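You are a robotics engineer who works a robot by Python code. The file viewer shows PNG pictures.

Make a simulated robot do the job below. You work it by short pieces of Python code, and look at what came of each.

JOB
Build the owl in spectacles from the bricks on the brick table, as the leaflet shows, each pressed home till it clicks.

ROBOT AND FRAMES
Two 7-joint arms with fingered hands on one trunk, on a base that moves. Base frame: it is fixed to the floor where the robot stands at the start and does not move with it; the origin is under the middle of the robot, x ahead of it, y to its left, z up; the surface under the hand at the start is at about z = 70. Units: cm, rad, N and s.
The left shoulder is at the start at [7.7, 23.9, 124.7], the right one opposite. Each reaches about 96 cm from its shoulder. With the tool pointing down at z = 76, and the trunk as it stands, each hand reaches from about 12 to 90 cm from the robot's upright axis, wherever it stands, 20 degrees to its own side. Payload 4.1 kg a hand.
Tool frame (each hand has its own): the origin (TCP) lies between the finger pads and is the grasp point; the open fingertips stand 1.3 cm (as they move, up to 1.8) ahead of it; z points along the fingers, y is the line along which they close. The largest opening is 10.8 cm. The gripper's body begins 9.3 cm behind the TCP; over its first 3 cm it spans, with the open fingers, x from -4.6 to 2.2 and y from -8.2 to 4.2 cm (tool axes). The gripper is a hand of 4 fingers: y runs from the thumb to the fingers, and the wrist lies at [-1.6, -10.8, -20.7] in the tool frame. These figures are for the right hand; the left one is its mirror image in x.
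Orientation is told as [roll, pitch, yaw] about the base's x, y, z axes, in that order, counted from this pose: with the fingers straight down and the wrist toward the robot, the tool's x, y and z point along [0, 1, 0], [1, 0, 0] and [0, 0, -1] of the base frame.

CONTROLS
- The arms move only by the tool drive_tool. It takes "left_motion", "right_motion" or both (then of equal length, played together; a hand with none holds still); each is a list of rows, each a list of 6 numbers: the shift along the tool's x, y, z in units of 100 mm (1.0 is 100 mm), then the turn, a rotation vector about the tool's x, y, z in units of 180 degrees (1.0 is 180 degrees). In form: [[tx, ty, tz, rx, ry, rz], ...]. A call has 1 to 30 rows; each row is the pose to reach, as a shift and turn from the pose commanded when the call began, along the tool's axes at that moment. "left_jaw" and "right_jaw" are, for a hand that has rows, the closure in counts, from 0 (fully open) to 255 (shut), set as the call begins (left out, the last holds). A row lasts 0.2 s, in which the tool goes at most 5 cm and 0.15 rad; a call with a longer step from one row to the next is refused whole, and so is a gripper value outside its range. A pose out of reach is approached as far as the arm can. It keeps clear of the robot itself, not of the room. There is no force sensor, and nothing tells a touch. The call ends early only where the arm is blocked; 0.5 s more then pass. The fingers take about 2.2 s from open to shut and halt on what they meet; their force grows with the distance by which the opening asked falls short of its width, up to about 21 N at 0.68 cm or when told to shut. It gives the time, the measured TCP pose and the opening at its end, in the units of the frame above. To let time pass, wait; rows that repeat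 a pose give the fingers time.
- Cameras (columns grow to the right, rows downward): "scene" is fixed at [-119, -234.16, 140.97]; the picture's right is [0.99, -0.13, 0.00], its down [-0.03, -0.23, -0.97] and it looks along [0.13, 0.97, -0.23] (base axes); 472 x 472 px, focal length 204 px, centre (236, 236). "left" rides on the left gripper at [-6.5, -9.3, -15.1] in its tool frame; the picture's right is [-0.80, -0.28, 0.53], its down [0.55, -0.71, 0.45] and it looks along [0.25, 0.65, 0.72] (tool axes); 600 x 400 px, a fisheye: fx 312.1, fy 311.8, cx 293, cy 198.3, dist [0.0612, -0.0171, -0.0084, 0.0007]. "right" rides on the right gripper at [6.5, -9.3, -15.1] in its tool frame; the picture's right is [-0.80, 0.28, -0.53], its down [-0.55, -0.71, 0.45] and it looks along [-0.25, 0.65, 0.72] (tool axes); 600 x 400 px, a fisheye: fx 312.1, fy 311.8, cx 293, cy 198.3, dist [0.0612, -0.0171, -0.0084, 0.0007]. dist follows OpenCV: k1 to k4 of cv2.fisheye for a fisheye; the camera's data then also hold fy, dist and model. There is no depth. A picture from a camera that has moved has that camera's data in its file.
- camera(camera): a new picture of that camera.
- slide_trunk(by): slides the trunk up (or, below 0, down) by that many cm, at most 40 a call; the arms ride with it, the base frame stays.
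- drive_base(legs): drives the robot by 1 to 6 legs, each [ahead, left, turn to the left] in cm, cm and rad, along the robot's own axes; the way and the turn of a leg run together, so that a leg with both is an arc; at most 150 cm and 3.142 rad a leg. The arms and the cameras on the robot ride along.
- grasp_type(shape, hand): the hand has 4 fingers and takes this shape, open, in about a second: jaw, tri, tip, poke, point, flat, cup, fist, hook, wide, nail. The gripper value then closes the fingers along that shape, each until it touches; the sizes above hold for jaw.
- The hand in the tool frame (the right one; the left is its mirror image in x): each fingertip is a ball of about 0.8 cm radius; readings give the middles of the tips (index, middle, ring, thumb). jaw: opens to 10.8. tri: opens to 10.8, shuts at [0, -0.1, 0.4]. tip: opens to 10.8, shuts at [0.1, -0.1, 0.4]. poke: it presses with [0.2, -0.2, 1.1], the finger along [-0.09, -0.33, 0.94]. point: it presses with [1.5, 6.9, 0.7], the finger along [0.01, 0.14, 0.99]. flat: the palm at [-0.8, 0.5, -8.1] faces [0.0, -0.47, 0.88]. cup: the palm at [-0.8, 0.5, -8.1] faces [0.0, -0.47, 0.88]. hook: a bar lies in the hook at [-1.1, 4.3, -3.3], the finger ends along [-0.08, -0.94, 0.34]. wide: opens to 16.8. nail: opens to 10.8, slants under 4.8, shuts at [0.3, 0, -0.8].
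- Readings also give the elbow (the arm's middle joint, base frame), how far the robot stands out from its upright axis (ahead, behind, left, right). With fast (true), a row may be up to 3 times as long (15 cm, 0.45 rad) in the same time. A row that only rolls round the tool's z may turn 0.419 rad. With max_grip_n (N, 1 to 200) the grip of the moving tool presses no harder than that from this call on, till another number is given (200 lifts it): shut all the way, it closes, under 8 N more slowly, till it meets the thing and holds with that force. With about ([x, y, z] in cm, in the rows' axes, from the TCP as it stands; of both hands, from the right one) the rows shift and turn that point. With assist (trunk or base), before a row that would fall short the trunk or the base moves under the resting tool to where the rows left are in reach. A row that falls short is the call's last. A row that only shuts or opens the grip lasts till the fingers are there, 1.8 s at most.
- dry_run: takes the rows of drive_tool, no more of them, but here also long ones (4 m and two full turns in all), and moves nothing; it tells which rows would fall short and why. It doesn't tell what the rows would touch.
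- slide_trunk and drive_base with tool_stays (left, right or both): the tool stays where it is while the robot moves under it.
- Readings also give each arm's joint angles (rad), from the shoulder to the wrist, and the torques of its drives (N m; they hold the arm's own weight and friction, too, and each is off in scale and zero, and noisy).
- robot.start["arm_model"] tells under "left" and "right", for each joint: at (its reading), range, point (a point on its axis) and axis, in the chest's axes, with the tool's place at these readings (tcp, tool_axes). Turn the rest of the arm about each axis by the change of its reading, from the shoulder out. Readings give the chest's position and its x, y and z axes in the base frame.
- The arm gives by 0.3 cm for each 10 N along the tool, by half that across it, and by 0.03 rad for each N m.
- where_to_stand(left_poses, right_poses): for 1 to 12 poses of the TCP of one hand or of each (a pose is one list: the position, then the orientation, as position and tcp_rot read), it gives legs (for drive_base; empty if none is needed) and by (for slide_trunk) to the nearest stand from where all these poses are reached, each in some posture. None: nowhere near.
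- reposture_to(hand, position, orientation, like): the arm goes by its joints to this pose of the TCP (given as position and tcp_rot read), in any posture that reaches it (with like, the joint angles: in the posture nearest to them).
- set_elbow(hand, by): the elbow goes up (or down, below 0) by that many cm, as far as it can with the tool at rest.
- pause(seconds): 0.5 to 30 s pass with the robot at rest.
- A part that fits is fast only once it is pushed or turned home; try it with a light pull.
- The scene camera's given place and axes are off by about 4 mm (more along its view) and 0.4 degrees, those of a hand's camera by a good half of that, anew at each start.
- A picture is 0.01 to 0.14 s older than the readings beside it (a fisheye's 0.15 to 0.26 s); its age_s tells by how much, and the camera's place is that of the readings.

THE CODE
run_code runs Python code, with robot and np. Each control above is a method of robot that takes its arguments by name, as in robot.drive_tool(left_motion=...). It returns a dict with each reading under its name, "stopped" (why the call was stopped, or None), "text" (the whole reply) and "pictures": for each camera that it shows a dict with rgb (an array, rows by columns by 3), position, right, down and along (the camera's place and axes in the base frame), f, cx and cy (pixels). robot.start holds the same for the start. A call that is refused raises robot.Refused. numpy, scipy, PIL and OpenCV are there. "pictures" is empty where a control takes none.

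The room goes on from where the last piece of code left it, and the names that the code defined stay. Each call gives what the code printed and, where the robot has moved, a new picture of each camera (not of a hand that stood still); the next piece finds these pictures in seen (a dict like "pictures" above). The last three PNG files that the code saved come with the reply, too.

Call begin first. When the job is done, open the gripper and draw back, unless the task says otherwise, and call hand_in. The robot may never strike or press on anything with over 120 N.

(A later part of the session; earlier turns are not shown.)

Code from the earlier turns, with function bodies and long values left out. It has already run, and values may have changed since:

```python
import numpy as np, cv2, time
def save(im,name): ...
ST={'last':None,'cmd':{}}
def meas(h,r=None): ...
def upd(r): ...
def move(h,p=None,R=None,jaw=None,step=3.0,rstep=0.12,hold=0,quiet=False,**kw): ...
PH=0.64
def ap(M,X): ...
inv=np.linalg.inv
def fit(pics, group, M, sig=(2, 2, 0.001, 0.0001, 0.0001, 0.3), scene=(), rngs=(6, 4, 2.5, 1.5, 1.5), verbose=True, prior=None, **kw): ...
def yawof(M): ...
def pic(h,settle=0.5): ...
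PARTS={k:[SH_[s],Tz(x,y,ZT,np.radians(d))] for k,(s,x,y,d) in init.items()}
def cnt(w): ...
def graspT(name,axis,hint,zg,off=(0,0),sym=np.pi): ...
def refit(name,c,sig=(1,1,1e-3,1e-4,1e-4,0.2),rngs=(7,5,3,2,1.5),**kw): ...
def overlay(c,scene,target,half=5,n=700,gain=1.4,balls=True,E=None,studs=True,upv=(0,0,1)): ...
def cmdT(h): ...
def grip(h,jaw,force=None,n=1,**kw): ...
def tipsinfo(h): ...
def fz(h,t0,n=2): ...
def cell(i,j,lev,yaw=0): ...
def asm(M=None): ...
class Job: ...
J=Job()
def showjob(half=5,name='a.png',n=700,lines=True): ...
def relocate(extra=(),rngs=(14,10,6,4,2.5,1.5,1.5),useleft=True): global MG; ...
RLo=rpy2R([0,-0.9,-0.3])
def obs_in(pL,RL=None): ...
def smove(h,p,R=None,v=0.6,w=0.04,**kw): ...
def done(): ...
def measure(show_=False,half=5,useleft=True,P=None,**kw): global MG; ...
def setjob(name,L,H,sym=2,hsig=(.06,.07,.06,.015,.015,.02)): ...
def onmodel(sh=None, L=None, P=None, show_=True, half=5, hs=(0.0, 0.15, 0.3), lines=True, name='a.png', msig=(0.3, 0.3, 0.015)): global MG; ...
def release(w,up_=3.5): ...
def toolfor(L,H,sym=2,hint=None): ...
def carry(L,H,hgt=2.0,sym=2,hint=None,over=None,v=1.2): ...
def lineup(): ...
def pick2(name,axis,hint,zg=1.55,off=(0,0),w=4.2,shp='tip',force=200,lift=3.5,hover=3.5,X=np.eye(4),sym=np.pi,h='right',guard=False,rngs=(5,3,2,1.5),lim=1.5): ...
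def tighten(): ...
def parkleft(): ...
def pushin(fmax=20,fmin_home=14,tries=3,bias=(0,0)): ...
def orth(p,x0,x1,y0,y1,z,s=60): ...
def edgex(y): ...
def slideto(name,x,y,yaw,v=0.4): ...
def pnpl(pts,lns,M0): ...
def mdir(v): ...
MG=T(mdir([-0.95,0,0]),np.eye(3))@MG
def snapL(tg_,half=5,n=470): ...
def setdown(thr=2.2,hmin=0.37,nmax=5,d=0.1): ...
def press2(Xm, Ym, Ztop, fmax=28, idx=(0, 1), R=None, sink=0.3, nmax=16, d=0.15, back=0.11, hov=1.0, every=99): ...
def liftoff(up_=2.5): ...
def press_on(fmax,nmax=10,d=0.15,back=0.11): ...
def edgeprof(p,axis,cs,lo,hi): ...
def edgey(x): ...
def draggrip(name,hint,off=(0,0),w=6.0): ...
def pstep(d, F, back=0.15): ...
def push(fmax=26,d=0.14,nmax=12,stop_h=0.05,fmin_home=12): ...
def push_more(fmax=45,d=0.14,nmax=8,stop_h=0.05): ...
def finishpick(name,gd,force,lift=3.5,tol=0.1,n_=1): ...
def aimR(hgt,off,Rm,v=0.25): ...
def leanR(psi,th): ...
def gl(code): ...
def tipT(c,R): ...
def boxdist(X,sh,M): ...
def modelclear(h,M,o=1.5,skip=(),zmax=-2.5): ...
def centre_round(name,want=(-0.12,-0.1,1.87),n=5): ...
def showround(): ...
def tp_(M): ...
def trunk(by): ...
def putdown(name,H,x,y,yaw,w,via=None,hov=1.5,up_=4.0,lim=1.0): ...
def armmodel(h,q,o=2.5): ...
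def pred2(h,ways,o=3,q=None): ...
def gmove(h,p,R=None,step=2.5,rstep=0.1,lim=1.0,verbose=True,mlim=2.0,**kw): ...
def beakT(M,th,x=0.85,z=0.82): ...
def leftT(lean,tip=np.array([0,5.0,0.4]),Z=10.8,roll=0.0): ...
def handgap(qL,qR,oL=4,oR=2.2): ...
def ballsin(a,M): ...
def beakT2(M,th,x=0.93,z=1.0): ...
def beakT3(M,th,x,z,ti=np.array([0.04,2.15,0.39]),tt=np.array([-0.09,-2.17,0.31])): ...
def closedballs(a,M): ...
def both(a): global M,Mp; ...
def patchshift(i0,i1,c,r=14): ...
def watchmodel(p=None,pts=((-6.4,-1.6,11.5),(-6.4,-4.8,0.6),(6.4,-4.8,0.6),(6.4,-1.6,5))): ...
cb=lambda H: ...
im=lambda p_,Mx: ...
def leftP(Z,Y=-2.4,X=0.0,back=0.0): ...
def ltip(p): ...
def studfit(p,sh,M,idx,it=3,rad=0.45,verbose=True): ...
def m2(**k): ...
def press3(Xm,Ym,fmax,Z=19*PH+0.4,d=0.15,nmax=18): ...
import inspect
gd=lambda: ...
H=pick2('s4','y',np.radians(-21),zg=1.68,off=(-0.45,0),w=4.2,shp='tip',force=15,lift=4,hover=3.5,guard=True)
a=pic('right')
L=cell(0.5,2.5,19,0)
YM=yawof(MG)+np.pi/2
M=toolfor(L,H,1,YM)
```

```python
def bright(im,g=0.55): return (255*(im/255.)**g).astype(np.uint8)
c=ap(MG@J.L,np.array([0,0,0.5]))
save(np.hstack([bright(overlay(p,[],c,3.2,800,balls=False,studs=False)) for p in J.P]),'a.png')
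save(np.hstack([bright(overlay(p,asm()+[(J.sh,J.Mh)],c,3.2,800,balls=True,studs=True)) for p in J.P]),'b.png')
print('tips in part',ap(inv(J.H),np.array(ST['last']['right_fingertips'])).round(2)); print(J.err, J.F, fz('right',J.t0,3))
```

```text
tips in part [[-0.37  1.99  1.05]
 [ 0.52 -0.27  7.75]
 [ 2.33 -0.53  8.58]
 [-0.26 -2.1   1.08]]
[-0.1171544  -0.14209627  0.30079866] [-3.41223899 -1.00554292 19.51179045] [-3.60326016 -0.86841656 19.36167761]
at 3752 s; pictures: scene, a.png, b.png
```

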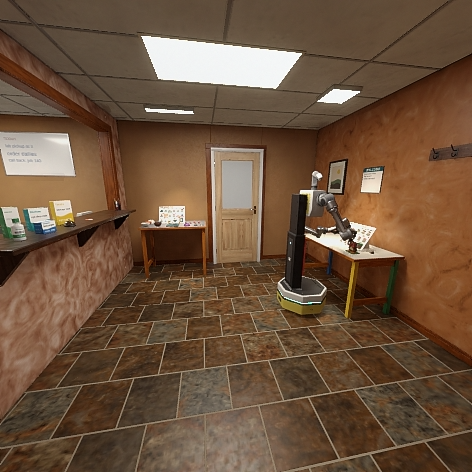

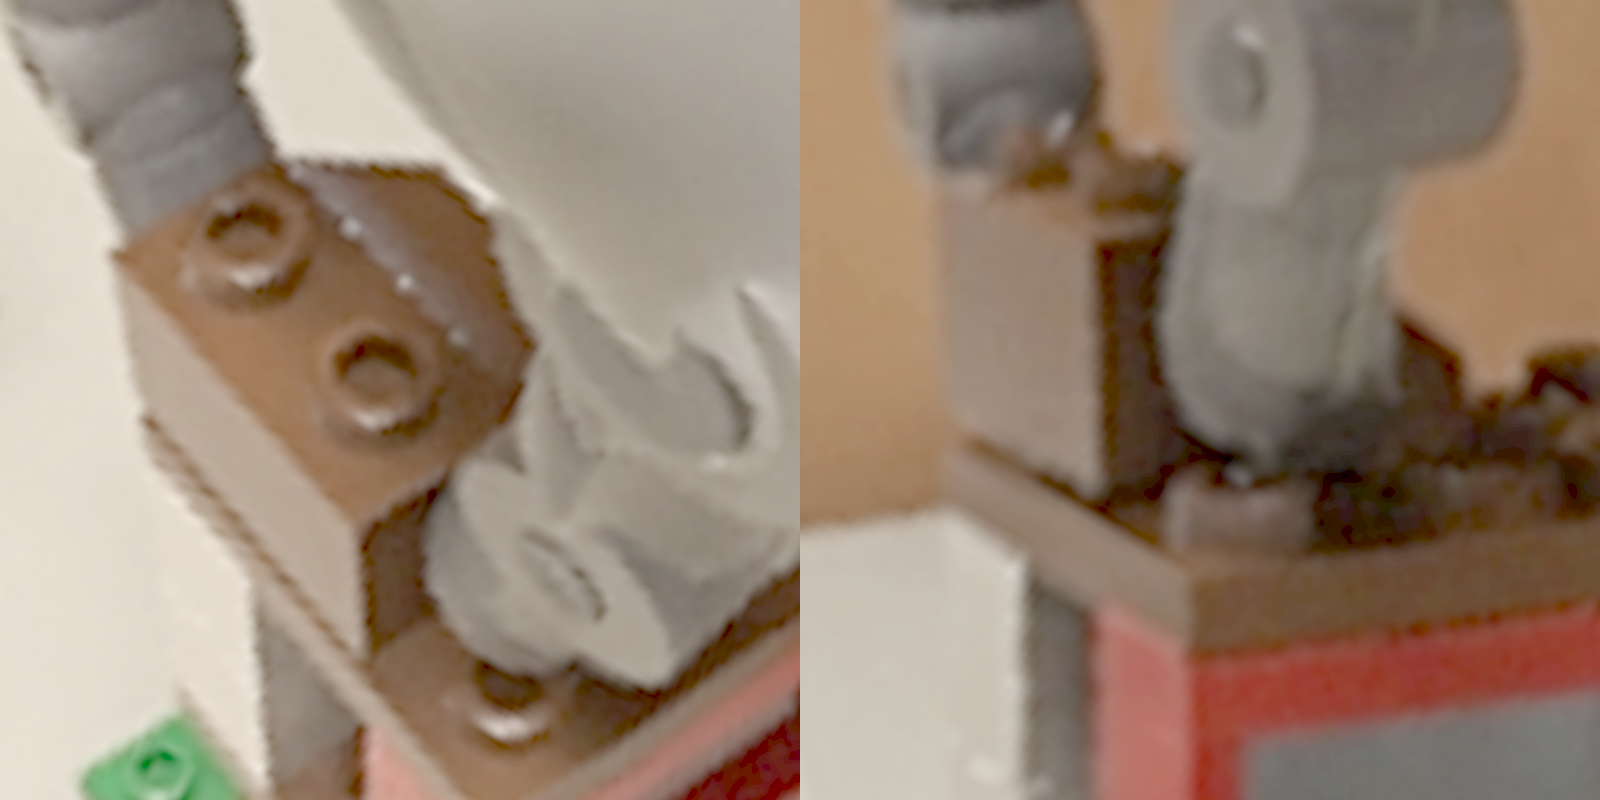

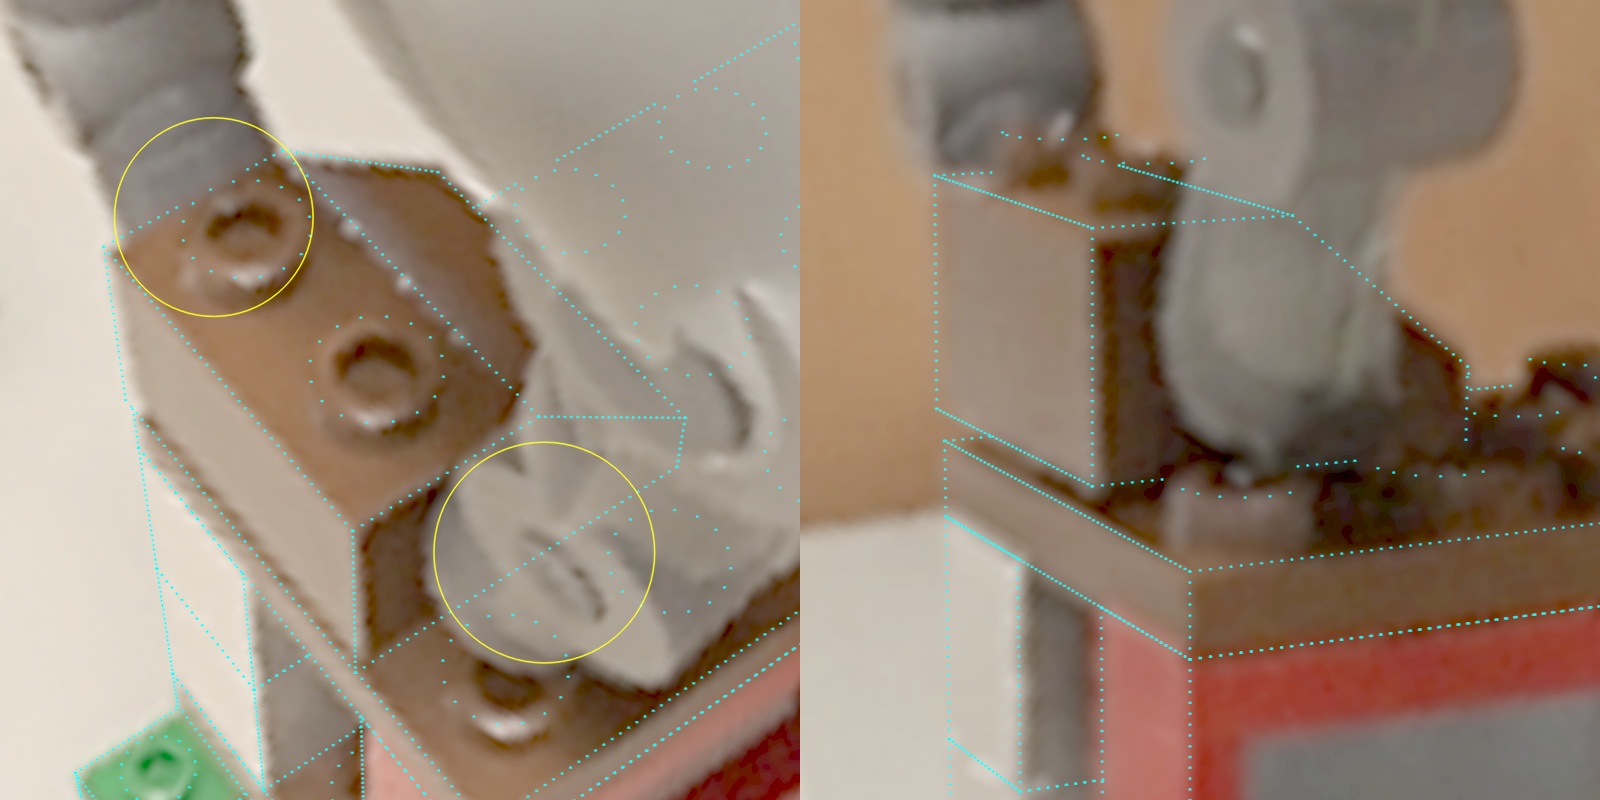

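```python
release(4.4,3.0)
r=onmodel(half=4,hs=(0,0.15,0.3))
```

```text
unloaded [ 0.4 -0.1 -0.7]
  seat off [-0.   -0.01  0.27] rot [ 0.5 -1.5  0.1] | dH [-0.   -0.01 -0.03] [ 0.5 -1.5  0.1] | dG [-0.07 -0.07] 0.5 | zmax 1.6 n 194
   corner heights [0.21 0.3  0.24 0.32] [1861, 1865, 1865]
at 3758 s; pictures: scene, right, a.png
```

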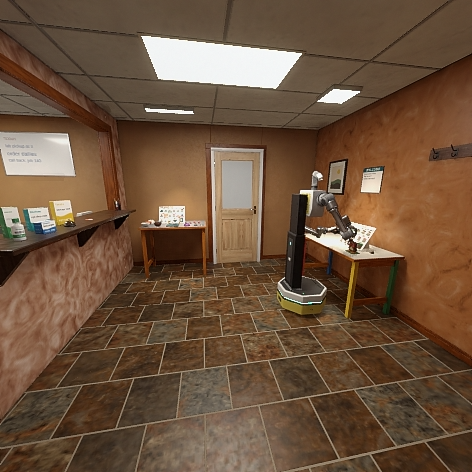

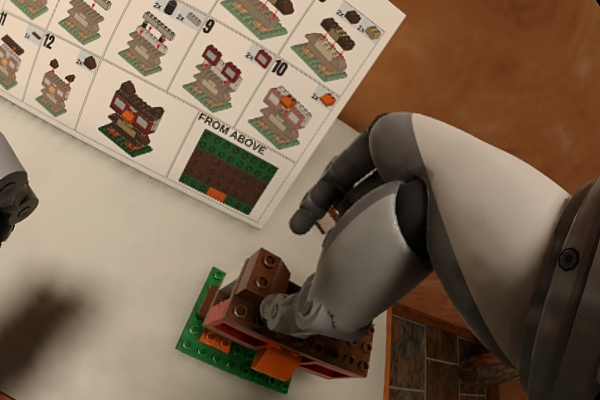

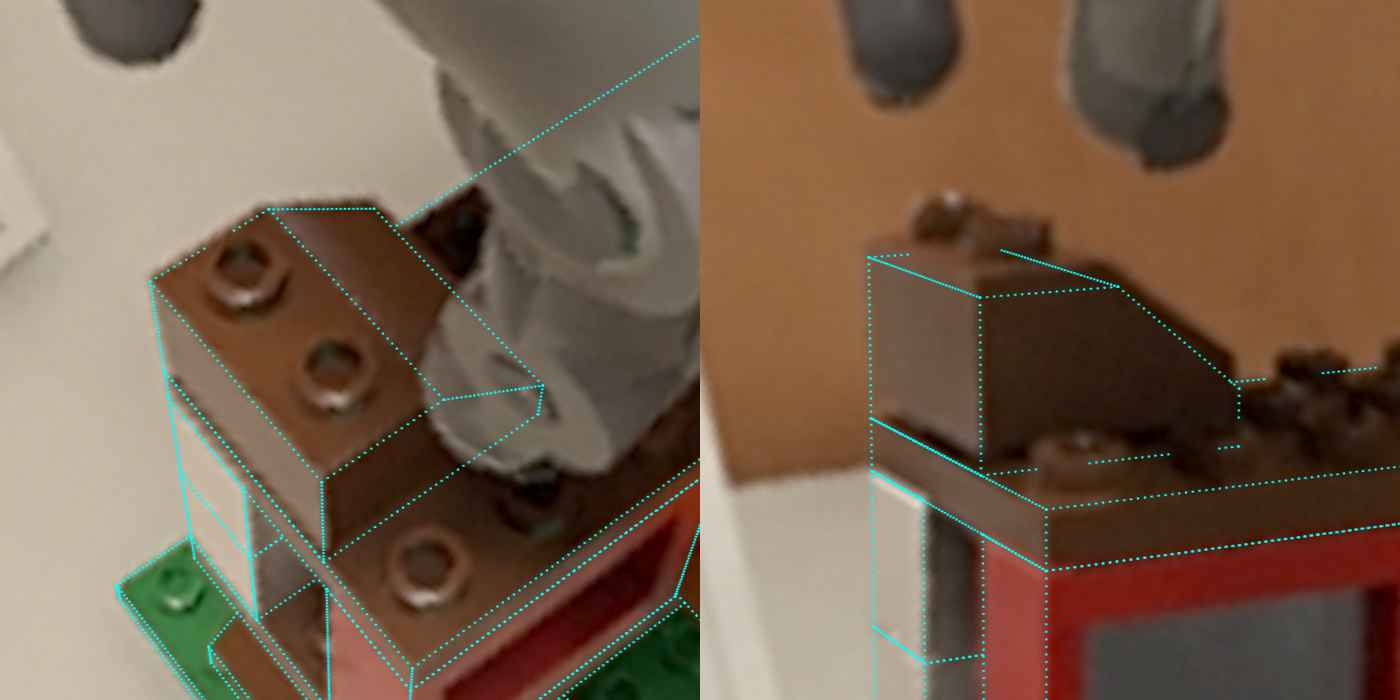

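```python
grip('right',cnt(5.0),force=200,n=2)
smove('right',ST['cmd']['right'][0]+[0,0,0.8],v=0.6)
press2(-4.8-0.05,0.0,19*PH+1.92+0.27+0.4,fmax=18,idx=(0,),sink=0.3,nmax=16,d=0.13)
tipsinfo('right')
r=onmodel(half=4,hs=(0,0.15,0.3))
```

```text
tips [[-5.0, -0.13, 15.71]]
85.79/-0(0,0) 85.60/-0(0,0) 85.74/3(-0,1) 85.72/6(-0,-0) 85.69/9(-1,-1) 85.62/10(-1,-0) 85.45/13(-1,1) 85.36/15(-2,-1) 85.34/19(-3,-2)
w 4.87 [[0.02, 3.26, 0.51], [-0.92, -0.35, -5.11], [-2.69, -0.77, -5.95], [-0.27, -3.35, 0.33]]
  seat off [ 0.   -0.01  0.  ] rot [ 1.1 -1.1  0. ] | dH [ 0.   -0.01 -0.15] [ 1.1 -1.1  0. ] | dG [-0.04  0.07] -0.1 | zmax 0.6 n 143
   corner heights [-0.06  0.    0.    0.06] [1589, 1594, 1558]
at 3776 s; pictures: scene, right, a.png
```

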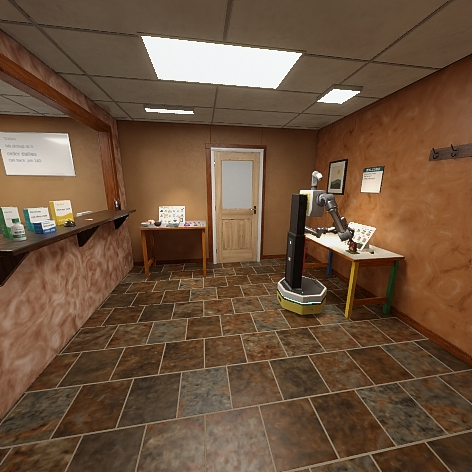

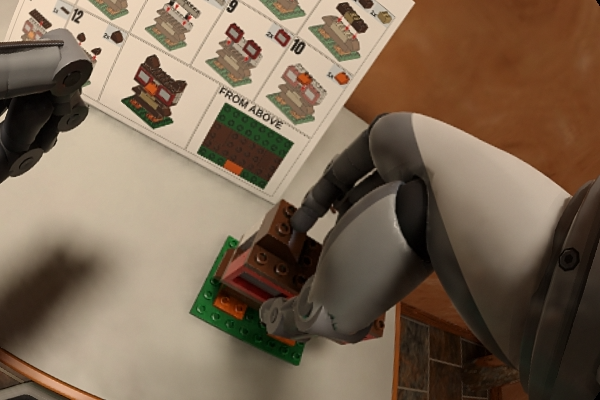

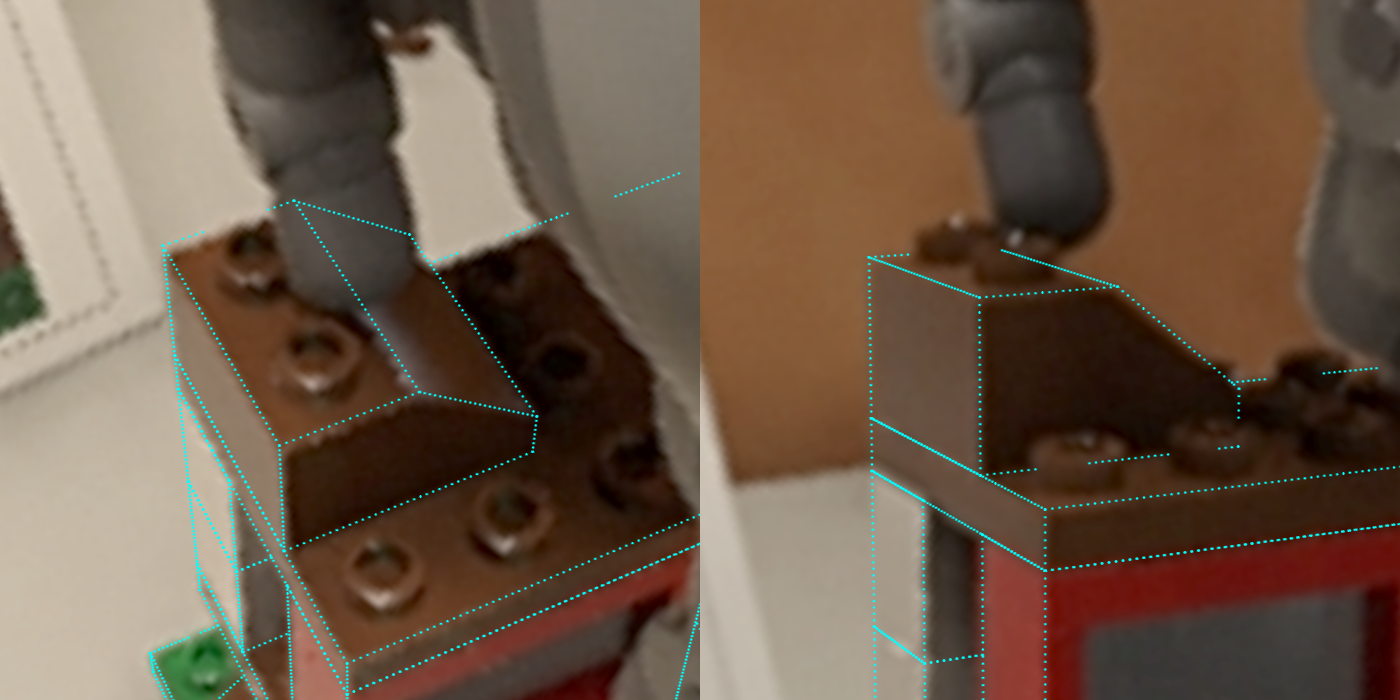

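```python
press_on(23,nmax=3,d=0.12)
liftoff(2.5)
r=onmodel(half=4,hs=(0,0.15,0.3),lines=False)
```

```text
85.21/20(-4,-2)[3.18 0.32] 85.21/24(-5,-3)[3.18 0.32]
unloaded [-0.6 -0.3  0.5]
  seat off [ 0.   -0.01  0.  ] rot [ 1. -1.  0.] | dH [ 0.   -0.01 -0.3 ] [ 1. -1.  0.] | dG [ 0.02 -0.01] 0.0 | zmax 0.8 n 183
   corner heights [-0.05  0.    0.    0.06] [1686, 1691, 1694]
at 3783 s; pictures: scene, right, a.png
```

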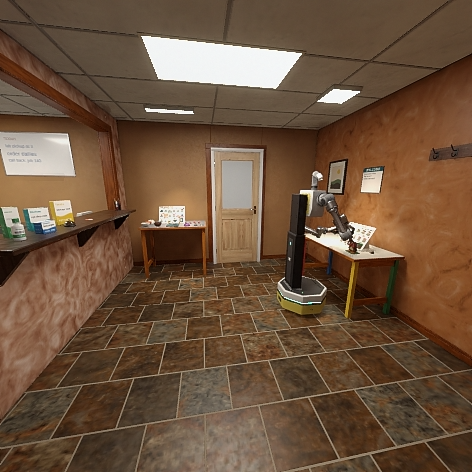

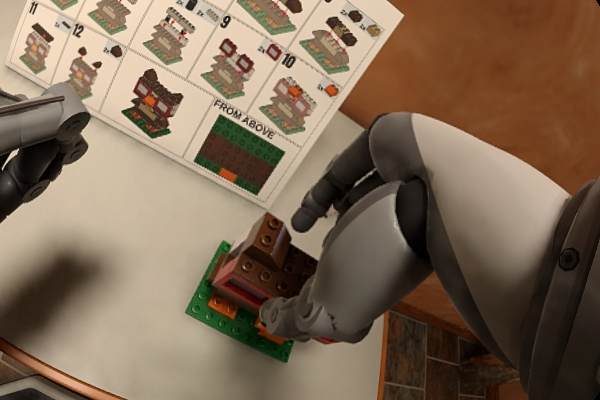

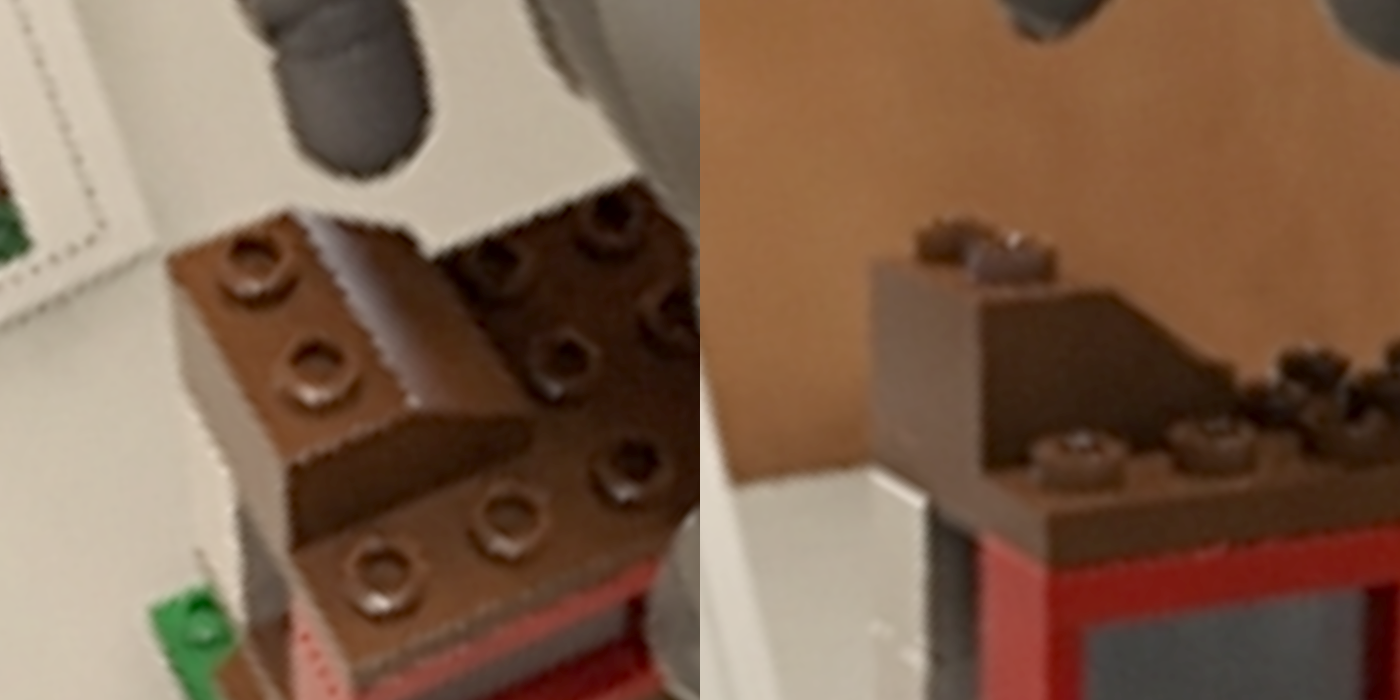

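```python
done()
smove('right',ST['cmd']['right'][0]+[0,0,3],v=1.0)
move('left',[35,-12,86],RLo,quiet=True,step=2); parkleft()
g=graspT('s3','y',np.radians(55),1.8,off=(-0.35,0)); print(g[:3,3].round(2))
q=pred2('right',[([42,-42,91],-0.1),([54,-44,90],0.5),(g[:3,3]+[0,0,12],g[:3,:3]),(g[:3,3]+[0,0,4],g[:3,:3]),(g[:3,3],g[:3,:3])])
```

```text
left [-0.808  1.545 -0.291  2.131 -0.991 -0.513  2.304]
[ 58.99 -41.21  71.8 ]
[ 42 -42  91] [ 0.27  0.77 -0.73  2.29  0.18 -1.56  1.12] 0.0 leaf,stand,wall,minz,model [16.6 19.6 38.7 89.5  5.3]
[ 54 -44  90] [ 0.52  0.9  -0.73  1.9   0.76 -1.02  0.42] 0.0 leaf,stand,wall,minz,model [ 9.  17.3 27.3 94.5  7.1]
[ 59.  -41.2  83.8] [ 0.7   0.78 -0.84  1.5   1.25 -0.88 -0.35] 0.0 leaf,stand,wall,minz,model [  3.   12.   22.2 100.   12.3]
[ 59.  -41.2  75.8] [ 0.67  0.67 -0.88  1.3   1.27 -0.78 -0.51] 0.0 leaf,stand,wall,minz,model [ 3.2 12.1 22.2 91.9 10.7]
[ 59.  -41.2  71.8] [ 0.67  0.61 -0.88  1.16  1.32 -0.73 -0.62] 0.0 leaf,stand,wall,minz,model [ 4.2 13.1 22.2 87.8  8.1]
at 3789 s; pictures: scene, right, left
```

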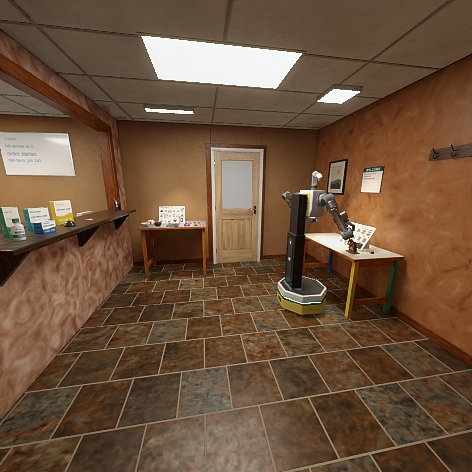

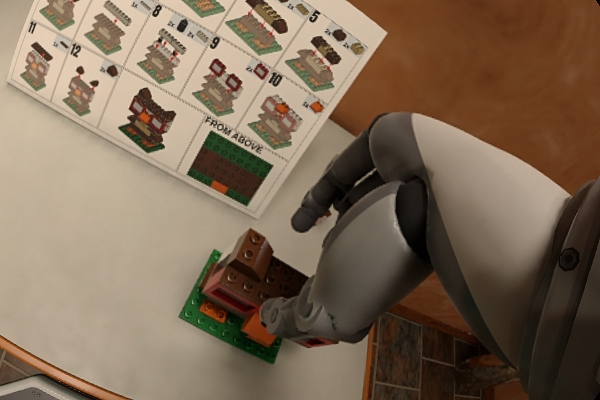

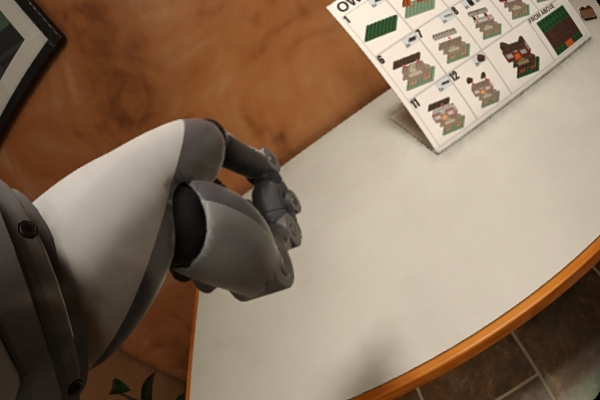

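```python
grip('right',cnt(4.2),force=200,n=2)
gmove('right',[42,-43,91],[0,0,-0.1]); gmove('right',[54,-45,89],[0,0,0.5])
gmove('right',g[:3,3]+[-1,-3,9],g[:3,:3]); gmove('right',g[:3,3]+[0,0,4.2],g[:3,:3],step=1.5)
a=pic('right'); refit('s3',a)
save(np.hstack([overlay(a,[tuple(PARTS['s3'])],PARTS['s3'][1][:3,3]+[0,0,1],5,700),overlay(a,[],PARTS['s3'][1][:3,3]+[0,0,1],5,700,balls=False)]),'a.png')
```

```text
right [ 42.03 -43.13  90.92] [ 0.257  0.792 -0.717  2.295  0.19  -1.539  1.119] [18.2 24.1 39.5 93.8  7.5]
right [ 53.99 -44.84  88.66] [ 0.51   0.922 -0.754  1.888  0.77  -0.976  0.421] [  9.9  18.1  27.6 100.2  12. ]
right [ 57.94 -44.05  80.44] [ 0.691  0.831 -0.934  1.47   1.321 -0.768 -0.414] [ 6.  15.4 23.6 96.9 14.2]
right [ 59.02 -41.02  75.71] [ 0.698  0.707 -0.963  1.321  1.297 -0.721 -0.461] [ 3.6 12.9 22.4 92.1 10.5]
fit [58.744 -41.099 70.000 | 0.0 -0.0 144.91] n 158 med 0.20 sd [0.008 0.007 0.001 0.    0.    0.006]
at 3807 s; pictures: scene, right, a.png
```

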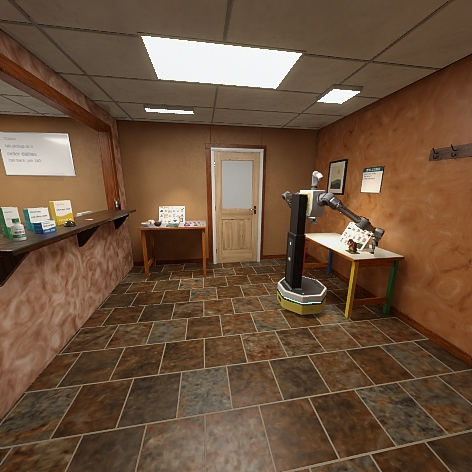

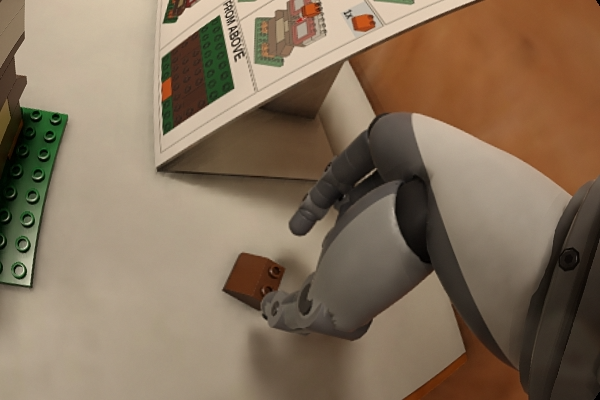

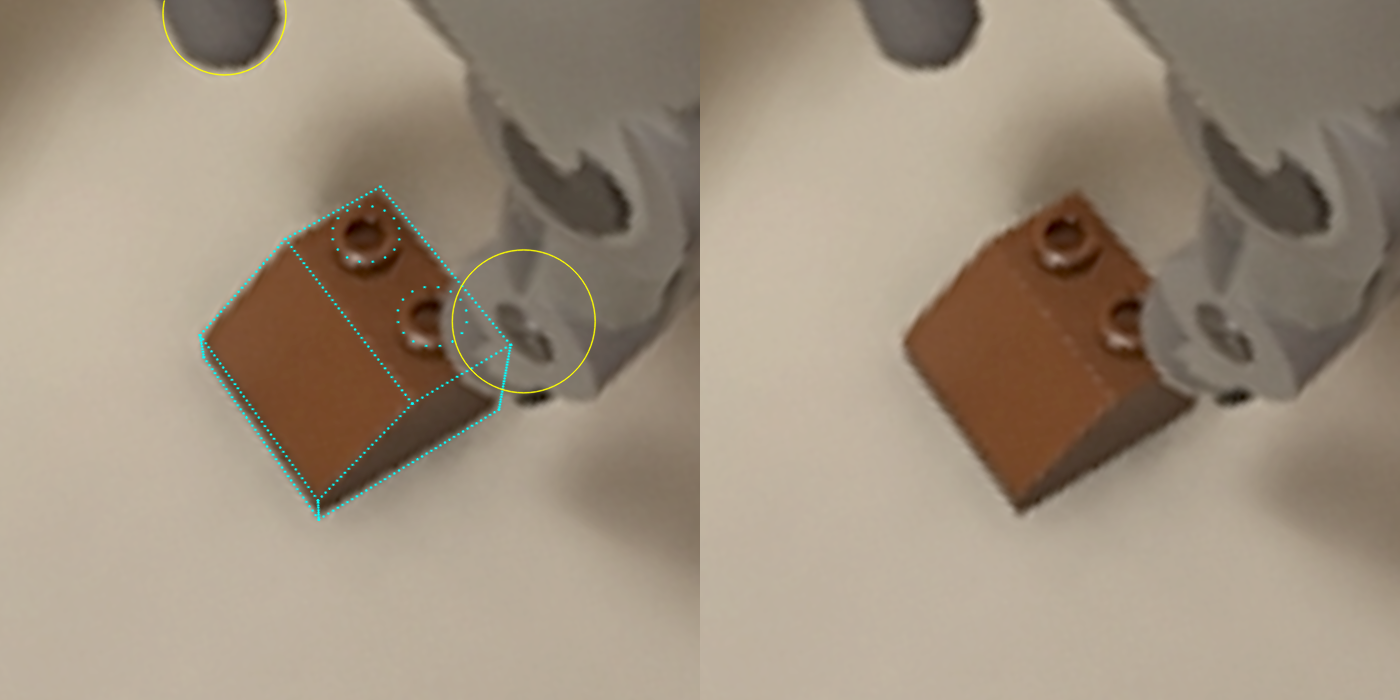

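```python
H=pick2('s3','y',np.radians(55),zg=1.8,off=(-0.45,0),w=4.2,shp='tip',force=15,lift=3.5,hover=3.2,guard=True)
print(H.round(2))
a=pic('right'); M=a['T']@H
save(np.hstack([overlay(a,[(PARTS['s3'][0],M)],M[:3,3]+[0,0,1],5,700),overlay(a,[],M[:3,3]+[0,0,1],5,700,balls=False)]),'a.png')
print('tips in part',ap(inv(H),np.array(ST['last']['right_fingertips'])).round(2))
```

```text
right [ 59.21 -41.32  74.62] [ 0.696  0.689 -0.963  1.281  1.312 -0.709 -0.499] [ 3.9 13.3 22.3 91.   9.9]
fit [58.842 -41.126 70.000 | 0.0 -0.0 144.79] n 154 med 0.20 sd [0.008 0.007 0.001 0.    0.    0.006]
right [ 59.03 -41.24  71.82] [ 0.689  0.637 -0.965  1.183  1.34  -0.679 -0.572] [ 4.4 13.7 22.3 88.1  8. ]
grasp err [-0.01 -0.13 -0.1 ]
w 2.7 [[0.07, 2.07, 0.41], [-0.94, -0.17, -6.31], [-2.69, -0.45, -7.06], [-0.08, -2.1, 0.29]]
[[ 1.   -0.   -0.    0.38]
 [-0.   -1.   -0.   -0.02]
 [-0.    0.   -1.    1.9 ]
 [ 0.    0.    0.    1.  ]]
tips in part [[-0.31 -2.09  1.48]
 [-1.32  0.13  8.21]
 [-3.07  0.41  8.96]
 [-0.46  2.08  1.62]]
at 3817 s; pictures: scene, right, a.png
```

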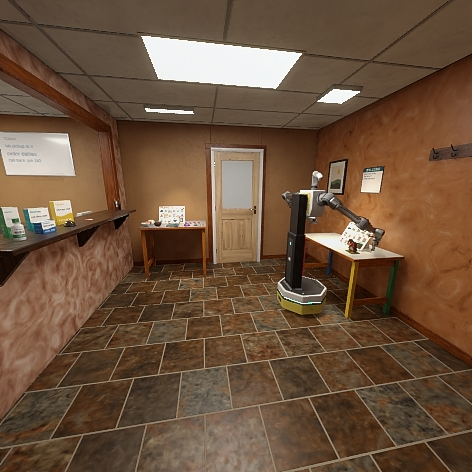

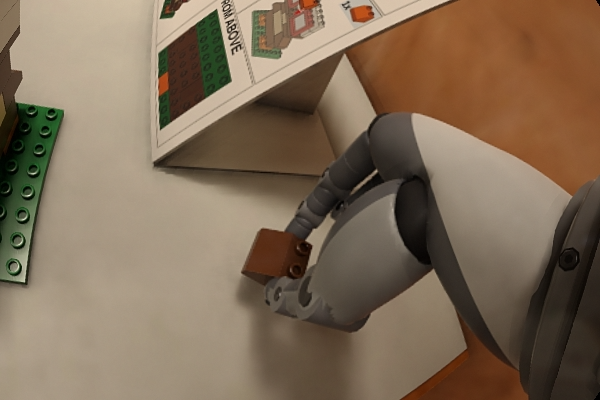

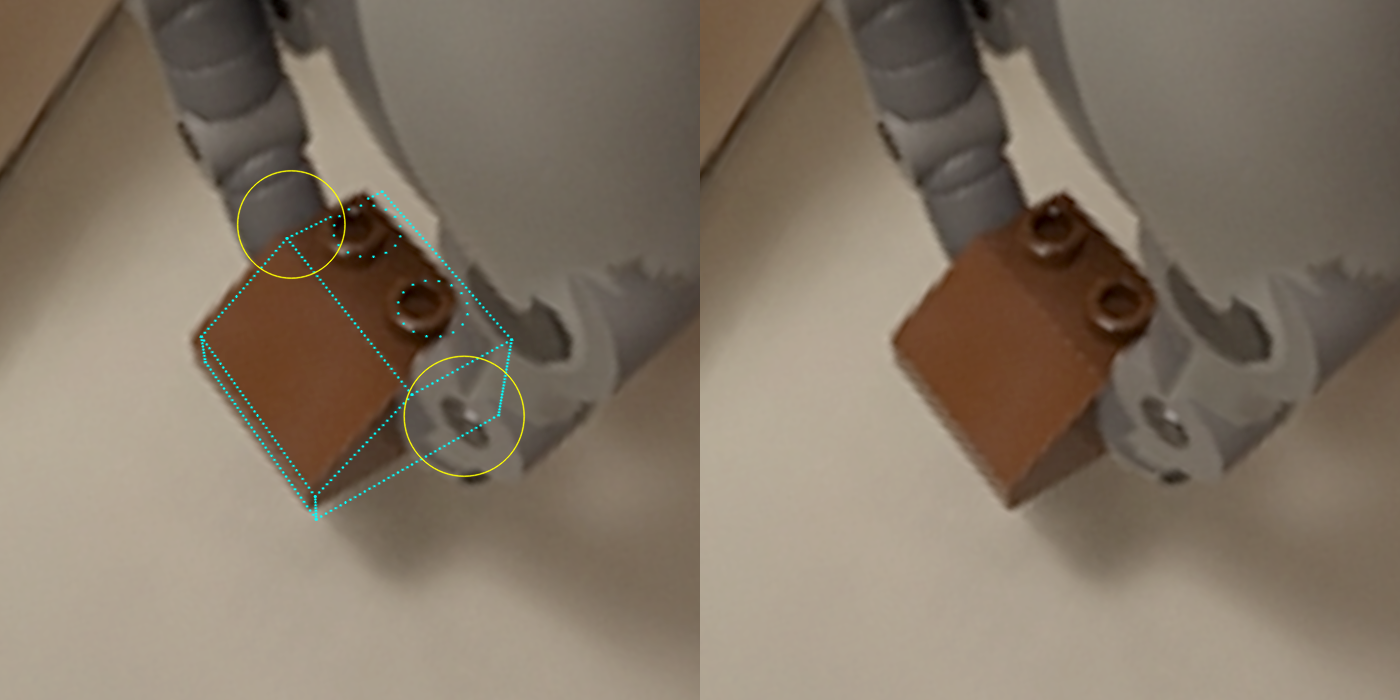

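```python
sh=PARTS['s3'][0]
a=pic('right'); M1=fit(a,sh,a['T']@H,sig=(0.2,0.2,0.1,0.03,0.03,0.04),rngs=(7,5,3,2,1.5)); H1=inv(a['T'])@M1
upd(robot.pause(seconds=4))
b=pic('right'); M2=fit(b,sh,b['T']@H,sig=(0.2,0.2,0.1,0.03,0.03,0.04),rngs=(7,5,3,2,1.5)); H2=inv(b['T'])@M2
print(H1[:3,3].round(3),H2[:3,3].round(3)); tipsinfo('right')
save(np.hstack([overlay(a,[(sh,M1)],M1[:3,3]+[0,0,1],4,700),overlay(b,[(sh,b['T']@H1)],M1[:3,3]+[0,0,1],4,700,balls=False)]),'a.png')
```

```text
fit [58.746 -40.984 73.512 | 0.4 -1.5 146.61] n 123 med 0.14 sd [0.039 0.027 0.066 0.011 0.013 0.007]
fit [58.757 -40.977 73.493 | 0.4 -1.4 146.61] n 122 med 0.14 sd [0.039 0.027 0.066 0.011 0.013 0.007]
[0.494 0.111 1.877] [0.489 0.123 1.896]
w 2.7 [[0.07, 2.07, 0.41], [-0.94, -0.17, -6.31], [-2.69, -0.45, -7.06], [-0.08, -2.1, 0.29]]
at 3822 s; pictures: scene, a.png
```

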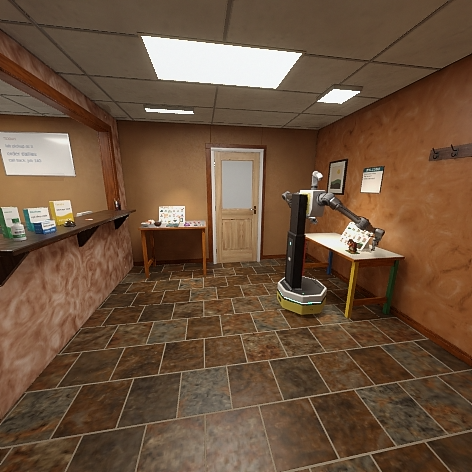

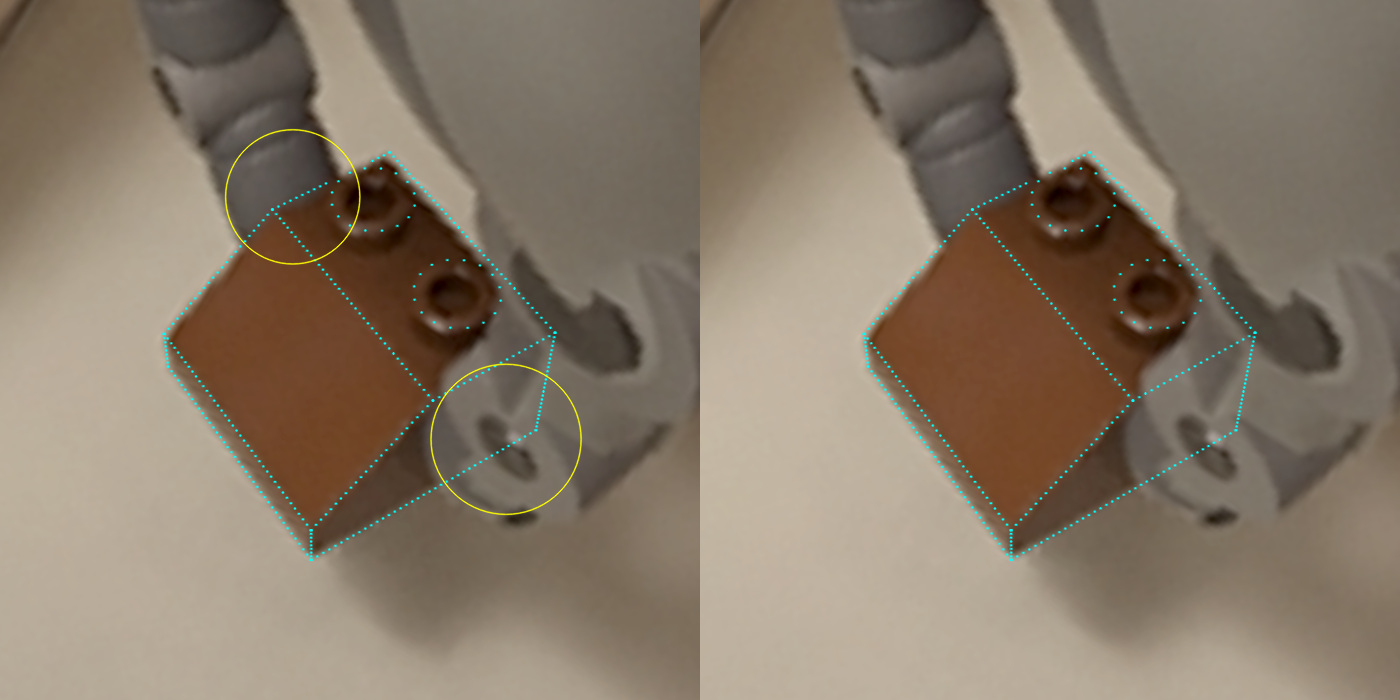

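```python
H=H1.copy()
L=cell(6.5,2.5,19,np.pi); YM=yawof(MG)+np.pi/2
M=toolfor(L,H,1,YM); print(M[:3,3].round(2), np.degrees(yawof(M)))
R1=ST['cmd']['right'][1]
gmove('right',[57,-44,81],R1,step=1.5,rstep=0.06); gmove('right',[53,-44,89.5],[0,0,0.5],step=1.5,rstep=0.06)
pred2('right',[(M[:3,3]+[0,0,5],M[:3,:3]),(M[:3,3]+[0,0,2],M[:3,:3]),(M[:3,3],M[:3,:3])])
carry(L,H,hgt=2.2,sym=1,hint=YM,over=5.0)
print(meas('right')[0])
```

```text
[ 39.4  -39.2   84.05] 82.66189013383953
right [ 56.87 -43.84  80.73] [ 0.674  0.852 -0.934  1.527  1.281 -0.766 -0.354] [ 5.8 15.4 24.5 97.2 13.4]
right [ 52.87 -43.93  89.28] [ 0.513  0.937 -0.778  1.939  0.74  -0.99   0.476] [  9.8  17.7  28.8 100.5  11. ]
[ 39.4 -39.2  89. ] [ 0.25  0.68 -0.82  2.29  0.04 -1.64  1.16] 0.0 leaf,stand,wall,minz,model [10.1 17.6 30.3 91.2  5.1]
[ 39.4 -39.2  86. ] [ 0.22  0.68 -0.85  2.23 -0.01 -1.56  1.17] 0.0 leaf,stand,wall,minz,model [15.7 22.  41.3 90.8  2.2]
[ 39.4 -39.2  84. ] [ 0.2   0.67 -0.87  2.18 -0.03 -1.5   1.18] 0.0 leaf,stand,wall,minz,model [14.8 21.9 41.3 90.5  0.3]
right [ 39.33 -39.2   86.  ] [ 2.250e-01  6.910e-01 -8.690e-01  2.234e+00 -2.000e-03 -1.555e+00
  1.187e+00]
[ 39.33 -39.2   86.  ]
at 3835 s; pictures: scene, right
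```

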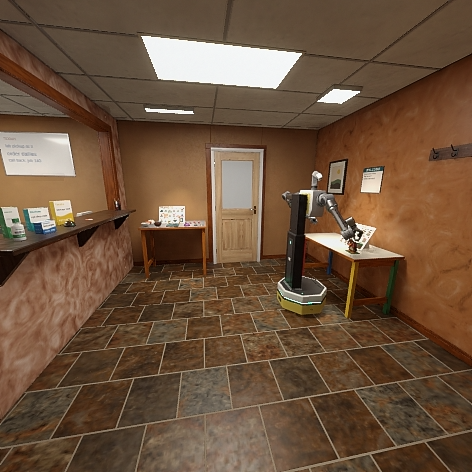

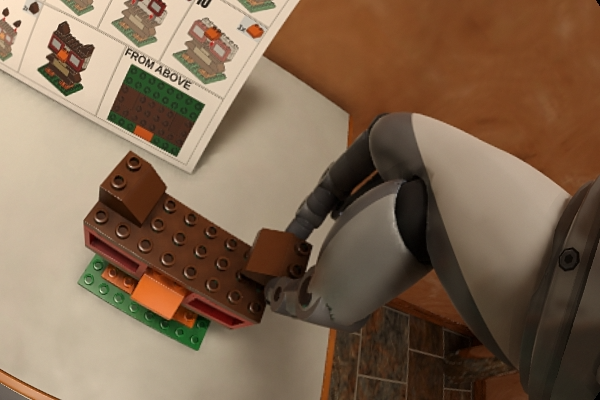

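```python
obs_in([35,-15,86.5])
pred2('left',[([33.5,-21,86.5],RLo)])
gmove('left',[33.5,-21,86.5],RLo,mlim=3)
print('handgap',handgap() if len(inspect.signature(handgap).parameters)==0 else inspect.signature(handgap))
relocate(extra=[(sh,cmdT('right')@H)])
setjob('s3',L,H,1,(0.1,0.1,0.1,0.02,0.04,0.03)); measure(True,5)
```

```text
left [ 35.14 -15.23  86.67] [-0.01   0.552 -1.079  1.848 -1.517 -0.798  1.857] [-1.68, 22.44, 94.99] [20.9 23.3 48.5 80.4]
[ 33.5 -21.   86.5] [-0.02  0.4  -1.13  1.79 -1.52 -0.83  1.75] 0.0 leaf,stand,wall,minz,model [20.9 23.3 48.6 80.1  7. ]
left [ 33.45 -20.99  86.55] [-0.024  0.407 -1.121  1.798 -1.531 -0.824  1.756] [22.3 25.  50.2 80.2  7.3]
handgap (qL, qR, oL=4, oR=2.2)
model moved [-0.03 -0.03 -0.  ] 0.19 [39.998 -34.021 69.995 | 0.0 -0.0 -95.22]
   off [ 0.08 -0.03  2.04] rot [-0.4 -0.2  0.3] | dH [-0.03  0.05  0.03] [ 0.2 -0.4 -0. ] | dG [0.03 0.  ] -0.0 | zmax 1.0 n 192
at 3844 s; pictures: scene, left, a.png
```

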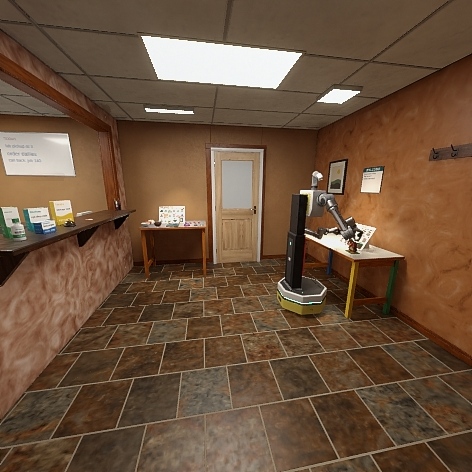

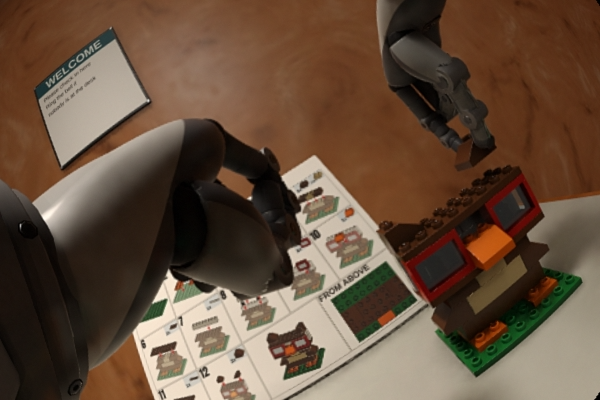

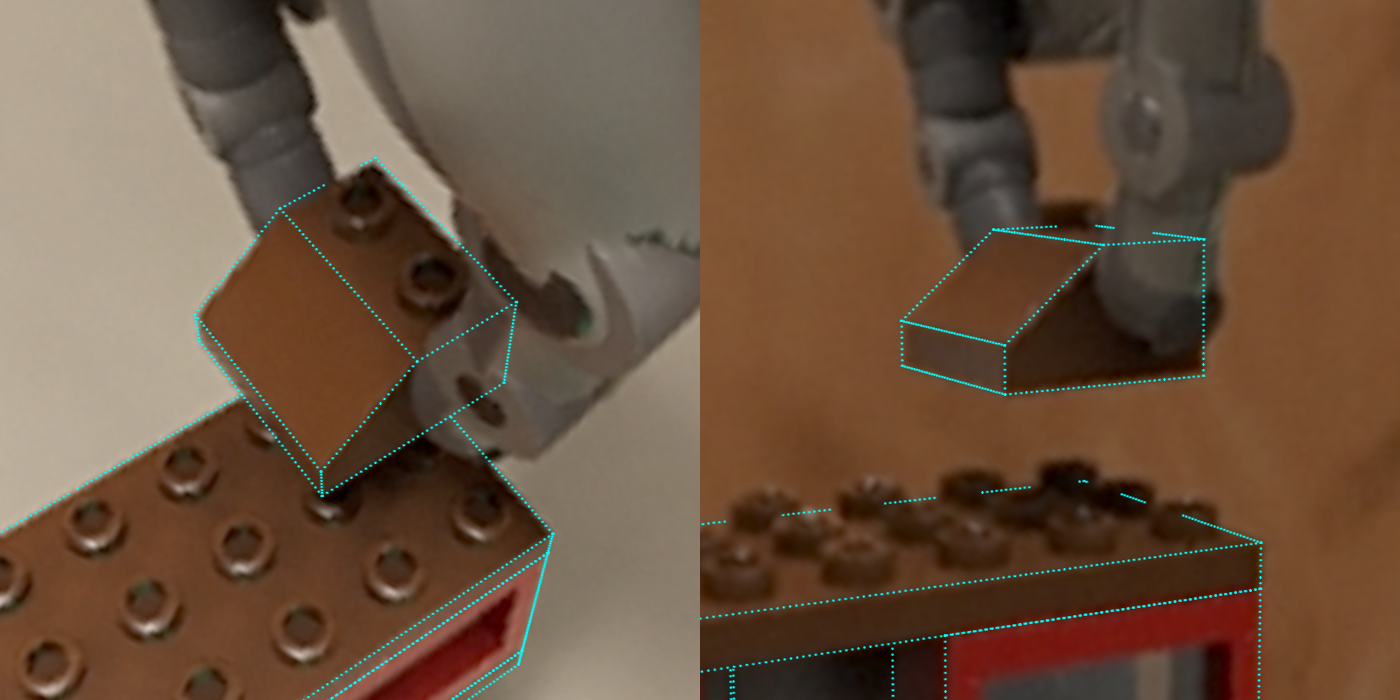

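```python
tighten(); lineup(); push(fmax=15,fmin_home=13,nmax=12); showjob(4)
```

```text
off [-0.09 -0.03  0.98] rot [-0.1 -0.3  0. ] | dH [-0.01  0.    0.01] [ 0.  -0.1 -0. ] | dG [ 0.04 -0.  ] -0.1 | zmax 1.0 n 189
   off [-0.03  0.06  0.7 ] rot [-0.2  0.3 -0.5] | dH [-0.  0. -0.] [ 0.1 -0.1 -0. ] | dG [-0.1  -0.03] 0.0 | zmax 2.2 n 184
   off [-0.06  0.06  0.52] rot [0.3 0.4 0. ] | dH [-0.  0. -0.] [0.1 0.  0. ] | dG [0.05 0.01] -0.0 | zmax 1.7 n 169
F [ 0.1 -0.1  0.4]   off [-0.   -0.03  0.45] rot [0.3 0.3 0.1] | dH [-0.01  0.    0.  ] [ 0.1 -0.1 -0. ] | dG [0.04 0.05] 0.0 | zmax 1.1 n 177
F [-0.9 -1.1  3.9]   off [-0.01 -0.01  0.36] rot [0.4 0.6 0.1] | dH [-0.01  0.   -0.01] [0.  0.3 0. ] | dG [-0.06  0.03] -0.1 | zmax 2.2 n 173
F [-1.4 -1.4  5.1]   off [-0.01 -0.01  0.35] rot [0.4 0.6 0.2] | dH [-0.02  0.   -0.01] [0.1 0.2 0. ] | dG [0.01 0.02] 0.0 | zmax 2.3 n 162
F [-2.6 -1.8  8.2]   off [0.01 0.   0.34] rot [0.2 0.7 0.3] | dH [-0.02 -0.   -0.04] [ 0.2  0.4 -0.2] | dG [-0.02  0.05] -0.0 | zmax 1.6 n 166
F [-3.2 -0.8 10.4]   off [0.01 0.02 0.31] rot [0.3 1.  0.3] | dH [ 0.01  0.   -0.01] [-0.1  0.3  0.1] | dG [0. 0.] -0.0 | zmax 1.6 n 144
F [-2.6 -1.3 13.5]   off [0.03 0.   0.3 ] rot [0.7 1.9 0.4] | dH [ 0.03  0.02 -0.07] [-0.1  0.9 -0.1] | dG [ 0.05 -0.04] -0.0 | zmax 1.8 n 141
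F [-4.  -0.9 13.1]   off [0.02 0.01 0.1 ] rot [0.6 2.3 0.6] | dH [ 0.01 -0.02  0.02] [ 0.1  0.4 -0.1] | dG [-0.01  0.01] 0.1 | zmax 2.0 n 156
F [-2.9 -0.5 16. ]   off [ 0.01 -0.01  0.09] rot [0.6 2.9 0.4] | dH [-0.04 -0.02 -0.01] [-0.   0.6  0.3] | dG [-0.01 -0.03] -0.1 | zmax 2.2 n 176
at 3866 s; pictures: scene, right, a.png
```

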